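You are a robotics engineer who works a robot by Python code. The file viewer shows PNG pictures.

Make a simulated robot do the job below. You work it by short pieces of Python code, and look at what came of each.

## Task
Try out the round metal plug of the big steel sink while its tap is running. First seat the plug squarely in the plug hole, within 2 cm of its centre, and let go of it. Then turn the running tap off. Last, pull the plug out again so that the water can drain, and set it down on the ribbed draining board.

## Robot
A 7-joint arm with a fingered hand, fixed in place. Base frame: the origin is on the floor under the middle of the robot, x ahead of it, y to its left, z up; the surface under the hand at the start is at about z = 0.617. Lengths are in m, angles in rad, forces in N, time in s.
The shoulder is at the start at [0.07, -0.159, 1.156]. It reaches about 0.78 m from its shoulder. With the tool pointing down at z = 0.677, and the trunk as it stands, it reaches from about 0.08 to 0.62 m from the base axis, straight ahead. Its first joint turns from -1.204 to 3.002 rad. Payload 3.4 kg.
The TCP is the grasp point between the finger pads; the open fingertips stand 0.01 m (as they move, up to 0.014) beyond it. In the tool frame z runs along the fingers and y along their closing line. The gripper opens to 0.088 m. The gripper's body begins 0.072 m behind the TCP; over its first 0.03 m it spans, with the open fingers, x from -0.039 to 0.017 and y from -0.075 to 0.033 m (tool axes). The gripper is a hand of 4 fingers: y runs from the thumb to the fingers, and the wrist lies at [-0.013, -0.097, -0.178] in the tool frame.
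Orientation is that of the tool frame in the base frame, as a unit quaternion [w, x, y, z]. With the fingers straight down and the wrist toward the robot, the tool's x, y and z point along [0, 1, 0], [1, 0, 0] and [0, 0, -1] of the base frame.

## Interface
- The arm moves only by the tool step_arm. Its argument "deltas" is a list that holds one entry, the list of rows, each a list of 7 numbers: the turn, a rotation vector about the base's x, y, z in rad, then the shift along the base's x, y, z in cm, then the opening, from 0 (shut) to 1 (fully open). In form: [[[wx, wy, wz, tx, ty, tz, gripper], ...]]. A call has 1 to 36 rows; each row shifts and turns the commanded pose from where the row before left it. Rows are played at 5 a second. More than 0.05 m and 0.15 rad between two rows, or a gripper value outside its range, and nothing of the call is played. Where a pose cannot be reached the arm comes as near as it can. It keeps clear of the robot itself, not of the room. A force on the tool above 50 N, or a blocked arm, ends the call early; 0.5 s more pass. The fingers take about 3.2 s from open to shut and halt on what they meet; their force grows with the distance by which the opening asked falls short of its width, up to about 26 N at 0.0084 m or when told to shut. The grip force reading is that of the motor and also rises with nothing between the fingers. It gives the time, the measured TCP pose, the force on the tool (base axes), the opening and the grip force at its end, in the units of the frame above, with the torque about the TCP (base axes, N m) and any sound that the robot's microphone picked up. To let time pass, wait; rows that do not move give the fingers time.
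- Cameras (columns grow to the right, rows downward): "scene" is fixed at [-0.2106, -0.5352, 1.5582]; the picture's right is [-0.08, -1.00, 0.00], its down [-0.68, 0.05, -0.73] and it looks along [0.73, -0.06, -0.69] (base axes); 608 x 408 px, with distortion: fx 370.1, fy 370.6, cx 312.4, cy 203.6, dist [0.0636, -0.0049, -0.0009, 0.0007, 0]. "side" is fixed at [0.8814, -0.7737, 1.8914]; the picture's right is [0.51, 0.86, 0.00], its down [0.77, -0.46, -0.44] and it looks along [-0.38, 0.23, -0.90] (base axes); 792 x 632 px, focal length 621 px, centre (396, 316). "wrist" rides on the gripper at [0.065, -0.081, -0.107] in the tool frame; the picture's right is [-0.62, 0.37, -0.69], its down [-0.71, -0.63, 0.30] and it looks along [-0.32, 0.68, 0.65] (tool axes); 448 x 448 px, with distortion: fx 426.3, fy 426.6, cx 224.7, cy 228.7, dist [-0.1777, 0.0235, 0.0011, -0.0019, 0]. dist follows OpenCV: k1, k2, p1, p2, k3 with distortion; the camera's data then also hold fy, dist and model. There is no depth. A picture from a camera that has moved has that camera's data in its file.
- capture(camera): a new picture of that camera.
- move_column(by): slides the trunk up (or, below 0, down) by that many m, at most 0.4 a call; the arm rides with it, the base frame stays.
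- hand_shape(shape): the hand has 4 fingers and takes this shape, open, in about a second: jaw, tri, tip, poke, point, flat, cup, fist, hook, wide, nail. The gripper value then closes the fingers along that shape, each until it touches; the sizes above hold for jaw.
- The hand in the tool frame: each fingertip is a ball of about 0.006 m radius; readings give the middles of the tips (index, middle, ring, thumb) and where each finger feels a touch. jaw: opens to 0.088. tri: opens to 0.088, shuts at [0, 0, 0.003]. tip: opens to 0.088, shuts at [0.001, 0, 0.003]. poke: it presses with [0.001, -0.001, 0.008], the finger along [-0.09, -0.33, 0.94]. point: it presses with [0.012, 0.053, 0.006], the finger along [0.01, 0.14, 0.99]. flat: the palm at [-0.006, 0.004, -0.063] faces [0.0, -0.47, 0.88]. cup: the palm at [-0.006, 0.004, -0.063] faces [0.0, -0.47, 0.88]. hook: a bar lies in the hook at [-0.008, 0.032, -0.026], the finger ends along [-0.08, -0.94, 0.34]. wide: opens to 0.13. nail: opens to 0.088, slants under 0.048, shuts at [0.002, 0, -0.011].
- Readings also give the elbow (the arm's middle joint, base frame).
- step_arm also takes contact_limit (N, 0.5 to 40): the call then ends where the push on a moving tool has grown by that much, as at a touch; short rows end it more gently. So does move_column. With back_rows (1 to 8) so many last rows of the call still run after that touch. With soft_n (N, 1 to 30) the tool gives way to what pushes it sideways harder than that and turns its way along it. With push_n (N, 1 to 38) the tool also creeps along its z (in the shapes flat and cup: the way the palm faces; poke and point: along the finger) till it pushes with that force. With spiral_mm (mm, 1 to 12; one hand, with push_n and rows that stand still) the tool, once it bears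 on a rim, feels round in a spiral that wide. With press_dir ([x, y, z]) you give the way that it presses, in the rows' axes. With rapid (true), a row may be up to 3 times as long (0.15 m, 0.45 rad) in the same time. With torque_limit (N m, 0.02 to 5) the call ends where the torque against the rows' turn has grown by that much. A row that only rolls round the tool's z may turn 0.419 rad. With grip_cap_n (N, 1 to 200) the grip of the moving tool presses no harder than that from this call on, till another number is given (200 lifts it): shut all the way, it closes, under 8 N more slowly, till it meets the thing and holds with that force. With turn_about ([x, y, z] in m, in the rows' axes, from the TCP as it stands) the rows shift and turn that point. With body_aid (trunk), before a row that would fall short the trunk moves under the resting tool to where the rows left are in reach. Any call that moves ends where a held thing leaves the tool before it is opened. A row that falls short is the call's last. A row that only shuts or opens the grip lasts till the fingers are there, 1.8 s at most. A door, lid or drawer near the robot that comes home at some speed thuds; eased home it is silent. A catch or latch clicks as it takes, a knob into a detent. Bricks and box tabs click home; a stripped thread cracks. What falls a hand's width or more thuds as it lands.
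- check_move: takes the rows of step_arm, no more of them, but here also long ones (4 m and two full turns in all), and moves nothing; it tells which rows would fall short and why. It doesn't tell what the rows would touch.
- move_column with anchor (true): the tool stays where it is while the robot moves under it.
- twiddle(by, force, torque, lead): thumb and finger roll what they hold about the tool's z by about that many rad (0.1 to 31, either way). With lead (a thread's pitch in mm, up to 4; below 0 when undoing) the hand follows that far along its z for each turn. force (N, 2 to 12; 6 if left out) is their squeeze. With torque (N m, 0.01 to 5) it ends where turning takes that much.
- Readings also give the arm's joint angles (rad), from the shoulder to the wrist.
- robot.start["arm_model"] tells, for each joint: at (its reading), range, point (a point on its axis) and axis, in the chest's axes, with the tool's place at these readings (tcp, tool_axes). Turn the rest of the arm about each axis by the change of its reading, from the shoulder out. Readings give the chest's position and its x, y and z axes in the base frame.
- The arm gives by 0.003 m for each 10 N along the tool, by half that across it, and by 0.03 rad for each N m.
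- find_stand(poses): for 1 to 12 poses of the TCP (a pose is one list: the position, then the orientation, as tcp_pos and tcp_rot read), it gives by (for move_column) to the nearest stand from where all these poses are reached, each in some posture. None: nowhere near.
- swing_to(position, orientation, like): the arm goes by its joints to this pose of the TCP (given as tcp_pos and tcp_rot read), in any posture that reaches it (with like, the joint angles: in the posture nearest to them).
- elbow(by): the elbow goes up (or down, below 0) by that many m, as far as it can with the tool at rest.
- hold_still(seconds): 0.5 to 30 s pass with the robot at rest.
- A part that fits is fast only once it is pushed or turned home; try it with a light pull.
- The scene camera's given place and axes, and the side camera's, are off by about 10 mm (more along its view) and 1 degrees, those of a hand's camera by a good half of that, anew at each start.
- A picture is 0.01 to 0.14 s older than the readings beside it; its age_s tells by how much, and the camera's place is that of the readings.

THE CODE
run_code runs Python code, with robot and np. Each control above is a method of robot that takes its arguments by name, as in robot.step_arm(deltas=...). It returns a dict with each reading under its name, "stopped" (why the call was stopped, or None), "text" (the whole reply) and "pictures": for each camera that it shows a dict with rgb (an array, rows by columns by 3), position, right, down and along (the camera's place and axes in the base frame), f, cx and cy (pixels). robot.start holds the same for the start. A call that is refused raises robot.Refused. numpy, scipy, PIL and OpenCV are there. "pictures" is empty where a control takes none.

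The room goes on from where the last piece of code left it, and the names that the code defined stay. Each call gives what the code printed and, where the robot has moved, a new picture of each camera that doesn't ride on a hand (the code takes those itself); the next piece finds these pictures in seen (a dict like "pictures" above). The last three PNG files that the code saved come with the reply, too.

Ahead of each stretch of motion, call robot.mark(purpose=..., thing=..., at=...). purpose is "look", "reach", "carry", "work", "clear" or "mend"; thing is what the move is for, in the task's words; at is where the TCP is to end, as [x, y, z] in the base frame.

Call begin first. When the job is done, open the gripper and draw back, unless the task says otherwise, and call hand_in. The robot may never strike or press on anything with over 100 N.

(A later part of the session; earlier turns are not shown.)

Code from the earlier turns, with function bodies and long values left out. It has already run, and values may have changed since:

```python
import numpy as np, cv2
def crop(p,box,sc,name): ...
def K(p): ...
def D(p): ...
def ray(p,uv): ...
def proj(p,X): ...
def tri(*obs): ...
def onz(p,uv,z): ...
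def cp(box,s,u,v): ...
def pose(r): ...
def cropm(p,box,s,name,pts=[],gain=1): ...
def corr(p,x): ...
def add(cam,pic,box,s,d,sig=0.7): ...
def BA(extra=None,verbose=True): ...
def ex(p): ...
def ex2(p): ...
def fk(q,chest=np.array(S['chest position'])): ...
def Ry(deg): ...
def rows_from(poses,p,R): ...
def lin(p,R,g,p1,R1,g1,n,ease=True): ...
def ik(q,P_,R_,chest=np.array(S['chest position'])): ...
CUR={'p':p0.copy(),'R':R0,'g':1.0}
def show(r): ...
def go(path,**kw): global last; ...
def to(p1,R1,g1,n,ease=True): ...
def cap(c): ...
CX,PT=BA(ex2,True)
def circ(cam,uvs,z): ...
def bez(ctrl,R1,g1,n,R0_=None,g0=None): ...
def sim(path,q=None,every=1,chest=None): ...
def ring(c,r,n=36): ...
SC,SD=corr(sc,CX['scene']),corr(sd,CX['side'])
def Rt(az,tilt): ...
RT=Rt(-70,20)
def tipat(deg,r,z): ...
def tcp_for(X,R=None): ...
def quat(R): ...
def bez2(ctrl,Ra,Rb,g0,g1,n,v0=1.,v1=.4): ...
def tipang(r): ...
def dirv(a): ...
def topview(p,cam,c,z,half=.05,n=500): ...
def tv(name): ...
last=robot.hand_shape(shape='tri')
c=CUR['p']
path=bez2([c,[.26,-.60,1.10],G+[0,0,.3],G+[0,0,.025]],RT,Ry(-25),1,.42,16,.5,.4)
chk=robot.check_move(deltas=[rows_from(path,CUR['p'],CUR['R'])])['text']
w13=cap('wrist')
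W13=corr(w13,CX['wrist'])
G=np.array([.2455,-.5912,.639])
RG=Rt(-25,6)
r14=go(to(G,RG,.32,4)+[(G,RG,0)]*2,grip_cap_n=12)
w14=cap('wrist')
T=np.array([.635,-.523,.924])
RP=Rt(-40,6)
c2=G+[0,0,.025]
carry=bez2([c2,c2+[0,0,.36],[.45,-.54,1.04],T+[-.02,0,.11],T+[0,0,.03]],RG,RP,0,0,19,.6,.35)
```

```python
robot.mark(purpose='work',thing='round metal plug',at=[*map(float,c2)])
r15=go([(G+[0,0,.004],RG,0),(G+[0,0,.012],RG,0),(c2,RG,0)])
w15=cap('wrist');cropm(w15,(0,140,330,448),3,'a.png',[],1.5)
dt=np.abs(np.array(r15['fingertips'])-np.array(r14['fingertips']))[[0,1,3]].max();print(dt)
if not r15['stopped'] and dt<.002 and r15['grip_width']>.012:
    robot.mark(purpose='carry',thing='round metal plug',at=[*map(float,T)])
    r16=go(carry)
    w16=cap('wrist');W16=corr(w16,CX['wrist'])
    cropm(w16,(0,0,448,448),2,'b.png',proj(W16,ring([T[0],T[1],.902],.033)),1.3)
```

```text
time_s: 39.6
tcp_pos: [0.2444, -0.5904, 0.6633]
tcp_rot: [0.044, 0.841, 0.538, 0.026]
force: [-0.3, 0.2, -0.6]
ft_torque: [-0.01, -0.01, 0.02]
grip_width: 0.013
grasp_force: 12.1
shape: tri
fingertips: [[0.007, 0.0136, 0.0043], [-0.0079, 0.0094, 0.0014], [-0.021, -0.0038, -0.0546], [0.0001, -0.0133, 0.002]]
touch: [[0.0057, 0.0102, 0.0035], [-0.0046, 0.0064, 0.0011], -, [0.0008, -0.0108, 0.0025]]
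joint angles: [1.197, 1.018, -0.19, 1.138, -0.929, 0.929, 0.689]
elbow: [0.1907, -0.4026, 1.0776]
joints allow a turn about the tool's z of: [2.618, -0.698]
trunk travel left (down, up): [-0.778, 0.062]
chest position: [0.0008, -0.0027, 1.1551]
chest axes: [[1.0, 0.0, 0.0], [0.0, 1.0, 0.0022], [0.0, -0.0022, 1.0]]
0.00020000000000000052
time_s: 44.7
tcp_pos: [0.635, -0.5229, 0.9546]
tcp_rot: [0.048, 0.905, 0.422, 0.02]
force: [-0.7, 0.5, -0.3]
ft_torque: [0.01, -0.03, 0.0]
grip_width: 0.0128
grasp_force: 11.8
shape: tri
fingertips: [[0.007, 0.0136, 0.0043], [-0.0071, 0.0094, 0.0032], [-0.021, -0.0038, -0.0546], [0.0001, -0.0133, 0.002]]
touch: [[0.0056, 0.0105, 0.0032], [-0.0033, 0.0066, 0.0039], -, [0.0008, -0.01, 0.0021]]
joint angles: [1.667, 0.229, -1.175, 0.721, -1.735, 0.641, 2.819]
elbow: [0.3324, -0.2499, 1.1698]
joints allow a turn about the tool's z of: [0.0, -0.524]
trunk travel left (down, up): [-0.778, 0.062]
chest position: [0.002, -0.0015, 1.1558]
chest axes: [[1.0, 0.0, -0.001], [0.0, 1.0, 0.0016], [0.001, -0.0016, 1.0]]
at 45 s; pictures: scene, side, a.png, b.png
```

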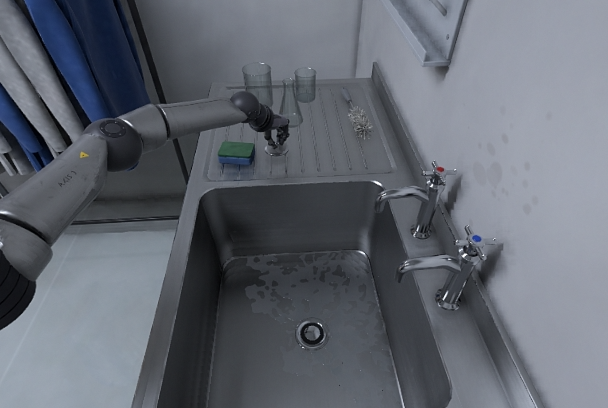

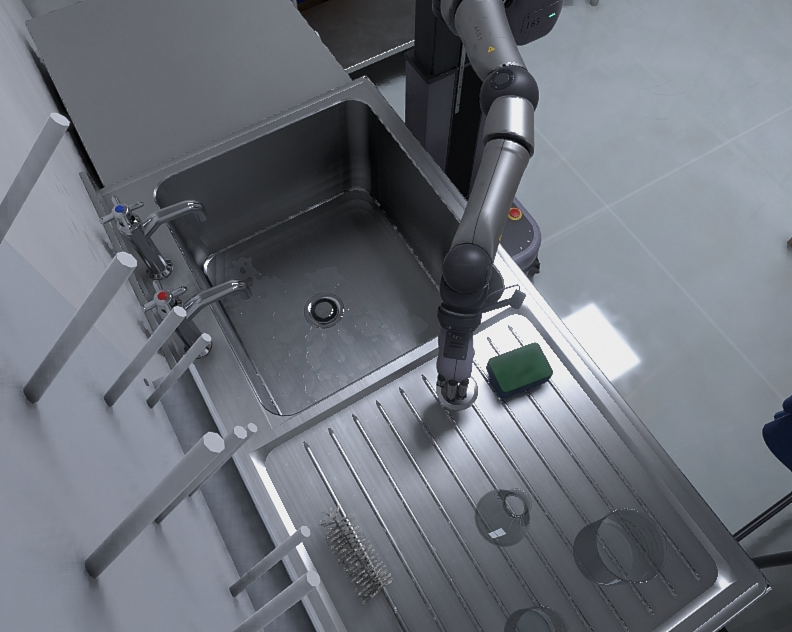

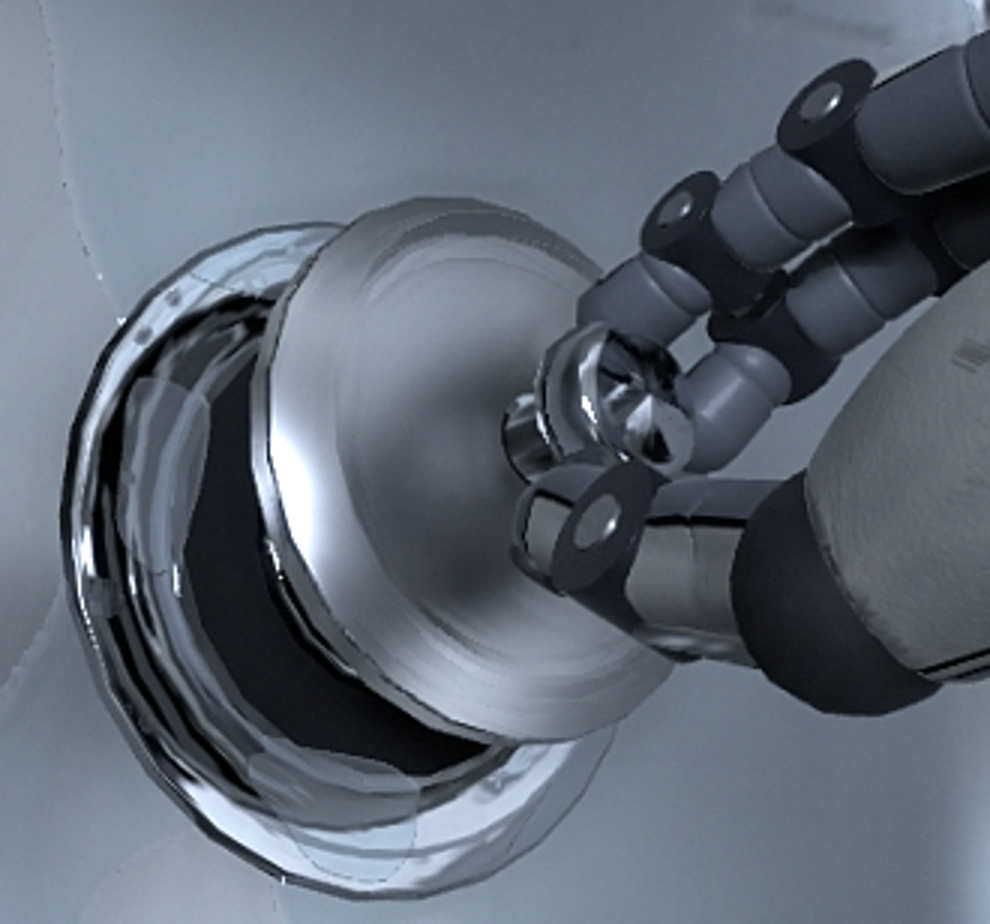

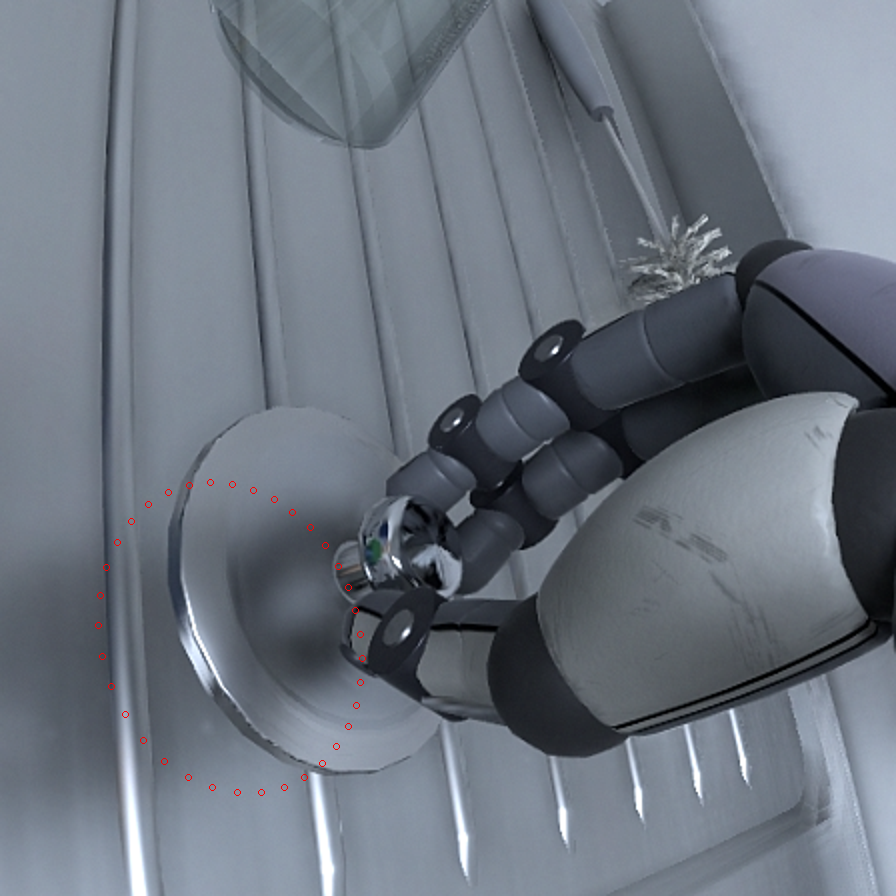

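```python
for z in(.896,.899,.902):print(z,[onz(W16,cp((0,0),2,*u),z)[:2] for u in[(117,300),(138,850),(268,300),(326,850),(382,300),(463,840),(468,884)]])
print(tri((W16,cp((0,0),2,468,884)),(SD,cp((280,300),4,478,348))))
ym=np.mean([onz(W16,cp((0,0),2,*u),.9)[1] for u in[(117,300),(138,850),(268,300),(326,850)]]);print(ym)
yt=float(np.clip(ym-.002,-.528,-.520))
a=np.array([.634,yt,.936])
robot.mark(purpose='carry',thing='round metal plug',at=[.634,yt,.922])
r17=go(to(a,RP,0,4,False)+lin(a,RP,0,a+[0,0,-.027],RP,0,9,False),contact_limit=3)
w17=cap('wrist');cropm(w17,(0,0,448,448),2,'b.png',[],1.3)
```

```text
0.896 [array([ 0.7114, -0.4985]), array([ 0.5943, -0.4981]), array([ 0.7264, -0.5431]), array([ 0.5882, -0.5425]), array([ 0.7423, -0.589 ]), array([ 0.5834, -0.587 ]), array([ 0.5726, -0.5862])]
0.899 [array([ 0.7092, -0.4969]), array([ 0.5944, -0.4965]), array([ 0.7239, -0.5406]), array([ 0.5884, -0.54  ]), array([ 0.7395, -0.5856]), array([ 0.5837, -0.5836]), array([ 0.5731, -0.5828])]
0.902 [array([ 0.707 , -0.4952]), array([ 0.5945, -0.4948]), array([ 0.7214, -0.5381]), array([ 0.5886, -0.5375]), array([ 0.7366, -0.5822]), array([ 0.584 , -0.5803]), array([ 0.5736, -0.5795])]
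(array([ 0.5713, -0.589 ,  0.8938]), [0.0009, 0.0009])
-0.5178125697191408
time_s: 47.8
tcp_pos: [0.6337, -0.5197, 0.9174]
tcp_rot: [0.048, 0.905, 0.422, 0.02]
force: [-0.1, 0.9, 0.3]
ft_torque: [0.0, -0.02, 0.02]
grip_width: 0.0133
grasp_force: 12.1
shape: tri
fingertips: [[0.007, 0.0133, 0.0028], [-0.0071, 0.0094, 0.0032], [-0.021, -0.0038, -0.0546], [0.0001, -0.0133, 0.002]]
touch: [[0.0061, 0.0105, 0.0032], [-0.005, 0.0073, 0.0029], -, [0.0012, -0.009, 0.0021]]
joint angles: [1.595, 0.236, -1.14, 0.703, -1.696, 0.581, 2.805]
elbow: [0.3346, -0.2511, 1.1515]
joints allow a turn about the tool's z of: [0.0, -0.524]
trunk travel left (down, up): [-0.778, 0.062]
chest position: [0.0019, -0.0013, 1.1557]
chest axes: [[1.0, 0.0001, -0.0009], [-0.0001, 1.0, 0.0014], [0.0009, -0.0014, 1.0]]
stopped in row 13: the force on the tool changed by as much as was asked; the commanded pose now lies on the row's line, as far along as the tool got
at 48 s; pictures: scene, side, b.png
```

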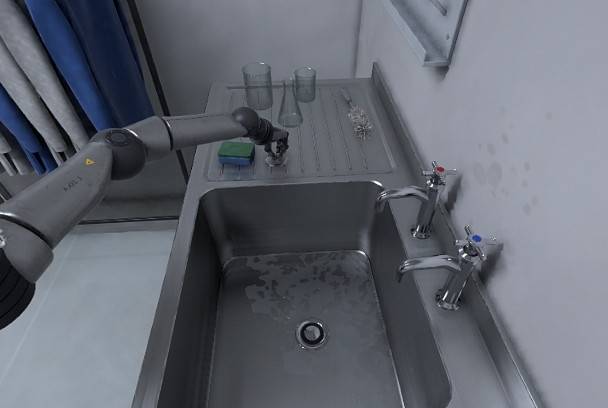

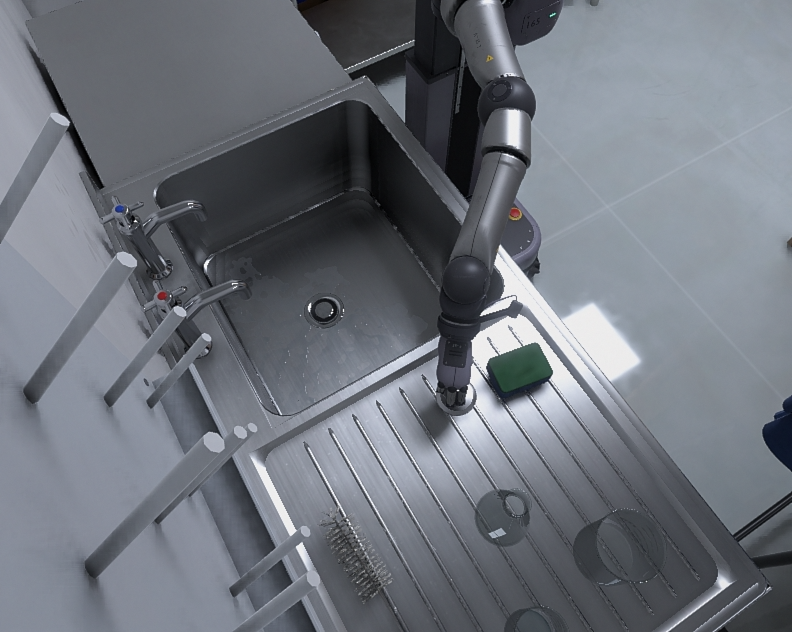

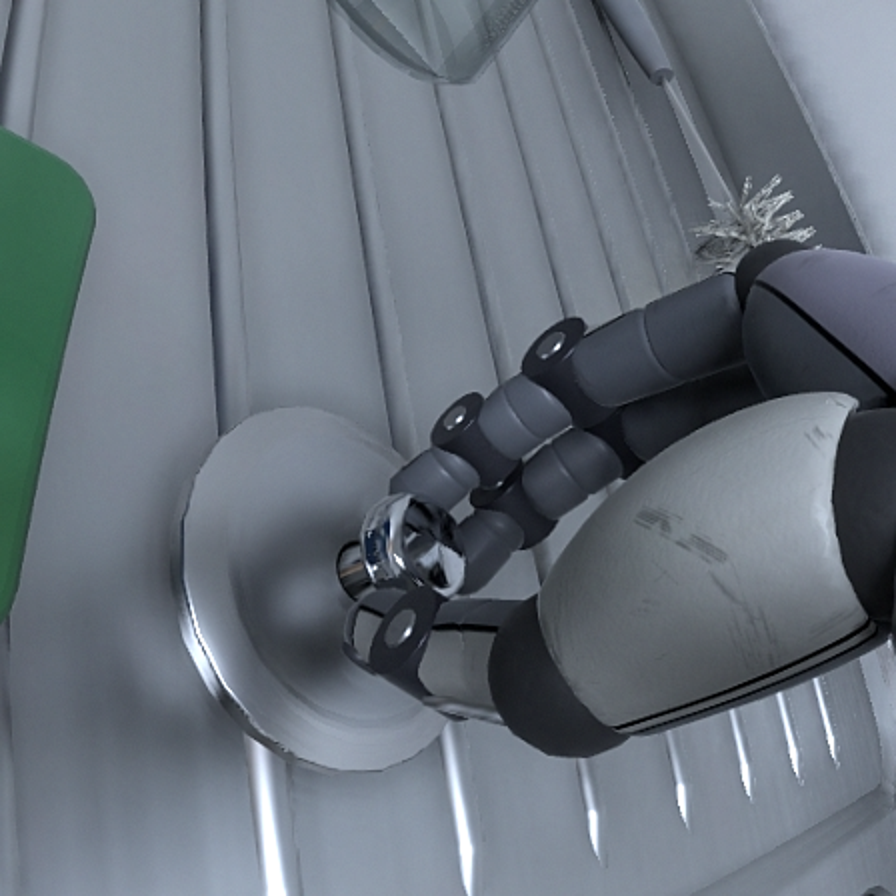

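```python
CUR['R']=RP;c=CUR['p'];c2=c+[0,0,.025];e=np.array([.50,-.50,1.09])
path=[(c,RP,.45),(c+[0,0,.01],RP,.5),(c2,RP,.55)]+bez2([c2,c2+[0,0,.08],e],RP,RP,.55,1,8,.7,.4)
chk=robot.check_move(deltas=[rows_from(path,CUR['p'],CUR['R'])])['text'];print(chk)
assert chk.startswith('every row')
robot.mark(purpose='clear',thing='round metal plug',at=[*map(float,e)])
r18=go(path)
a_,b_=cap('side'),cap('scene')
cropm(a_,(120,230,600,470),3,'a.png',[],1)
cropm(b_,(190,55,520,370),3,'b.png',[],1.3)
tv('c.png')
```

```text
every row is in reach
fingertips at the last pose, as now bent (base frame): [[0.515, -0.503, 1.088], [0.503, -0.511, 1.087], [0.479, -0.51, 1.144], [0.49, -0.492, 1.086]]
time_s: 51.5
tcp_pos: [0.4994, -0.4987, 1.0906]
tcp_rot: [0.049, 0.905, 0.422, 0.02]
force: [-0.3, 0.1, 0.7]
ft_torque: [-0.03, -0.01, 0.01]
grip_width: 0.0827
grasp_force: 0.1
shape: tri
fingertips: [[0.008, 0.0497, 0.0022], [-0.007, 0.05, 0.004], [-0.0209, -0.0054, -0.0467], [-0.0001, -0.0503, 0.0008]]
joint angles: [2.21, -0.08, -1.199, 1.583, -1.632, 0.744, 2.217]
elbow: [0.2999, -0.1638, 1.3136]
joints allow a turn about the tool's z of: [0.524, -1.745]
trunk travel left (down, up): [-0.778, 0.062]
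chest position: [0.0008, -0.0017, 1.1551]
chest axes: [[1.0, 0.0, -0.0005], [0.0, 1.0, 0.0012], [0.0005, -0.0012, 1.0]]
at 52 s; pictures: scene, side, a.png, b.png, c.png
```

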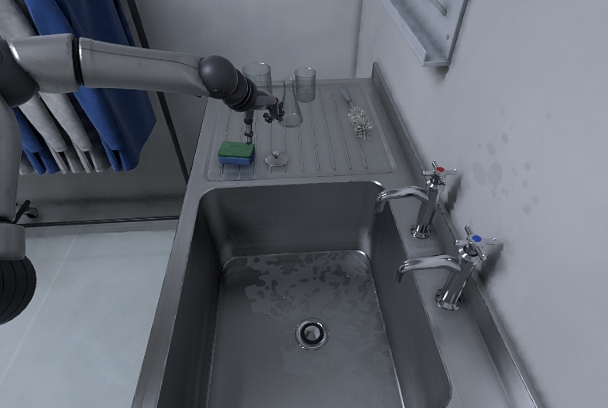

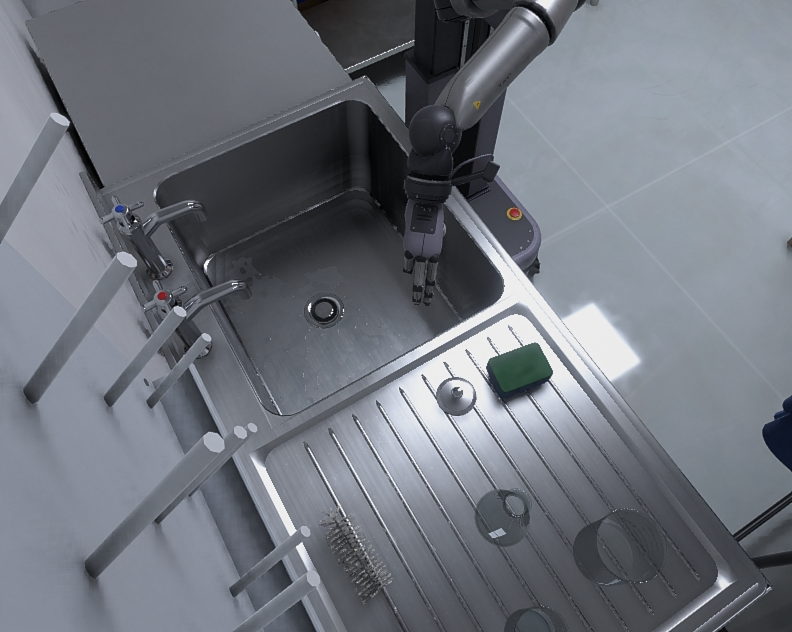

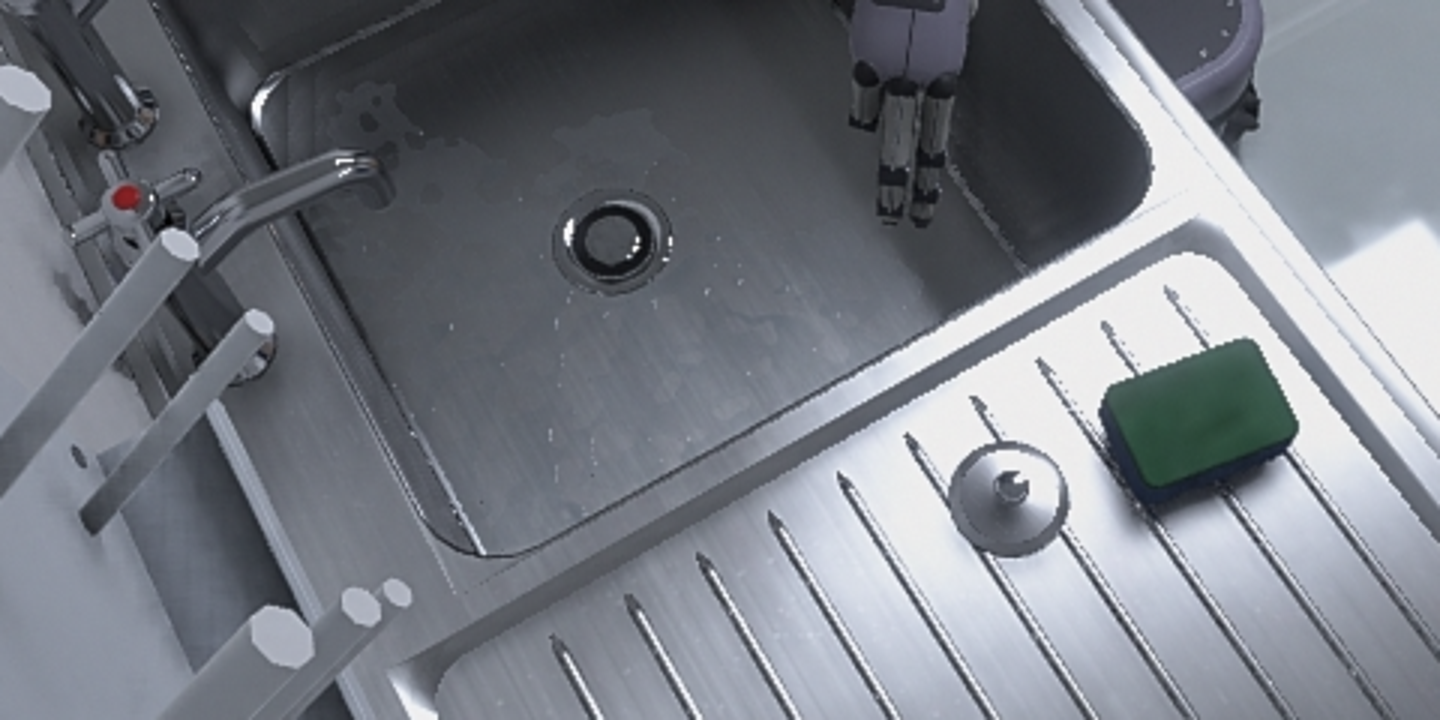

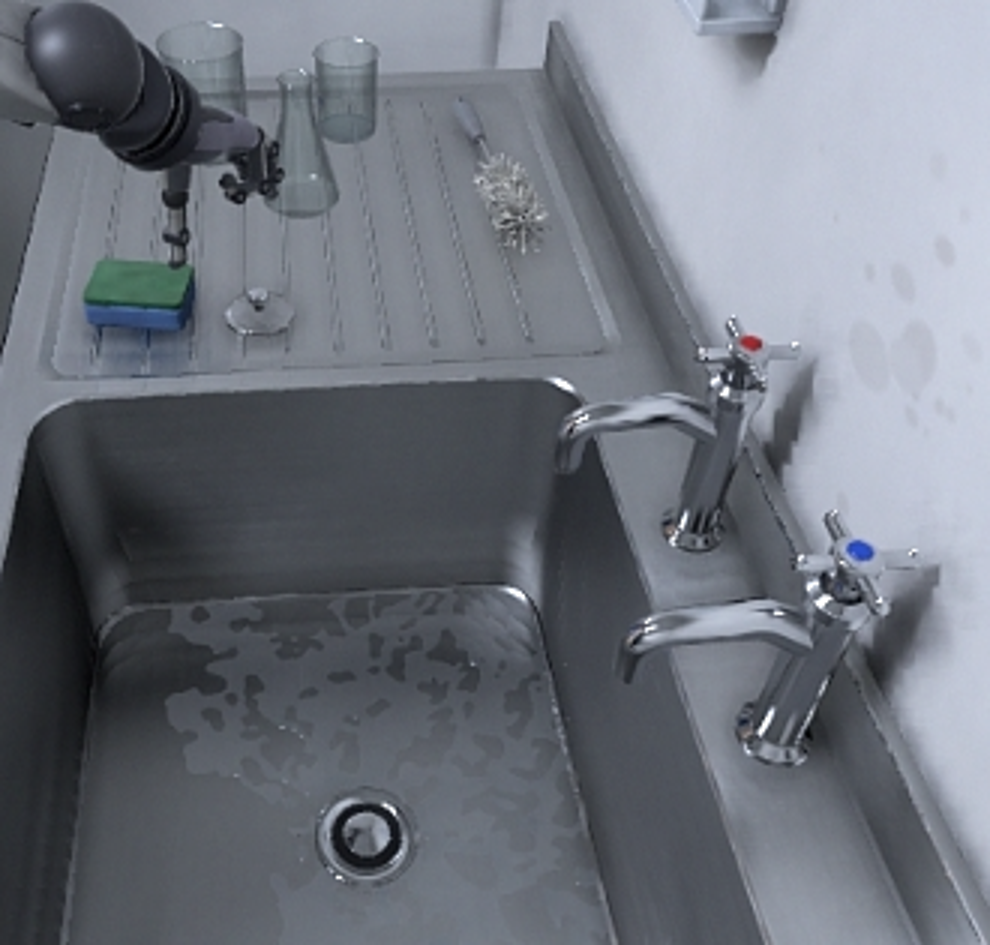

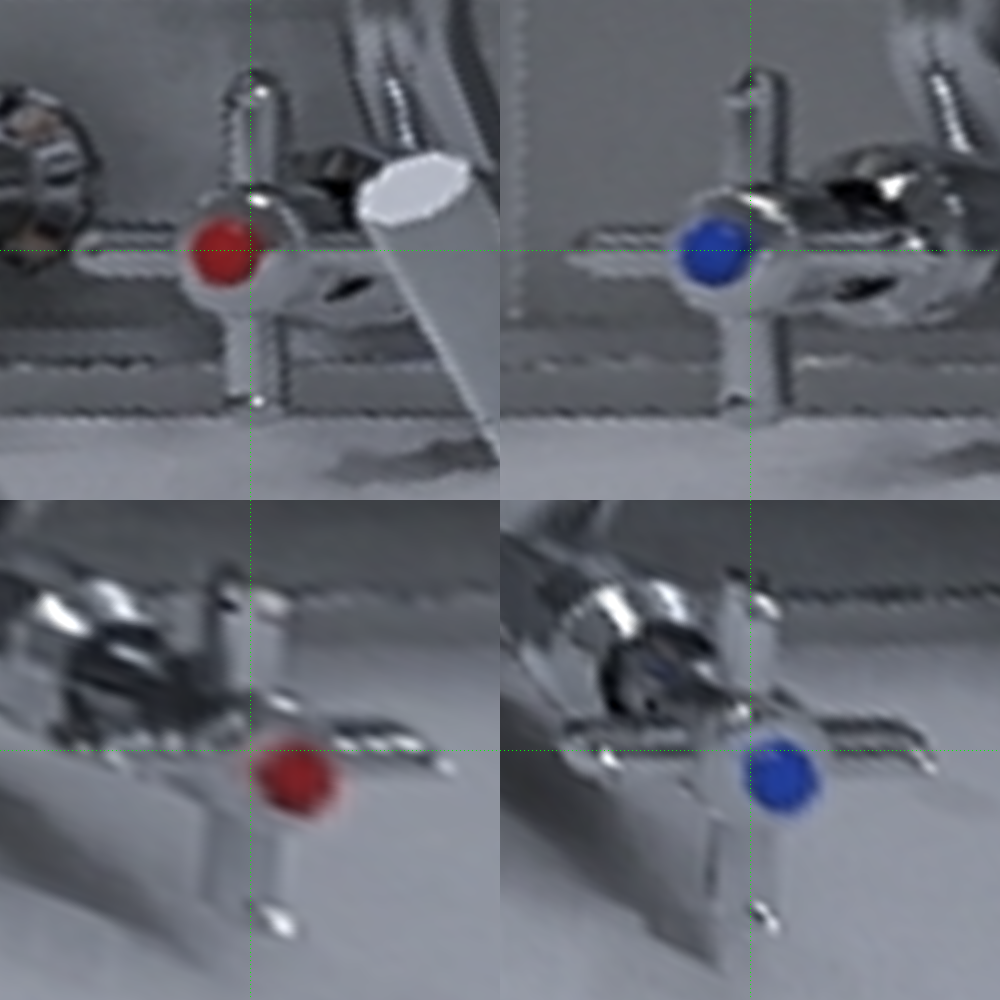

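Request:
hand_in()

```text
Handed in.
```

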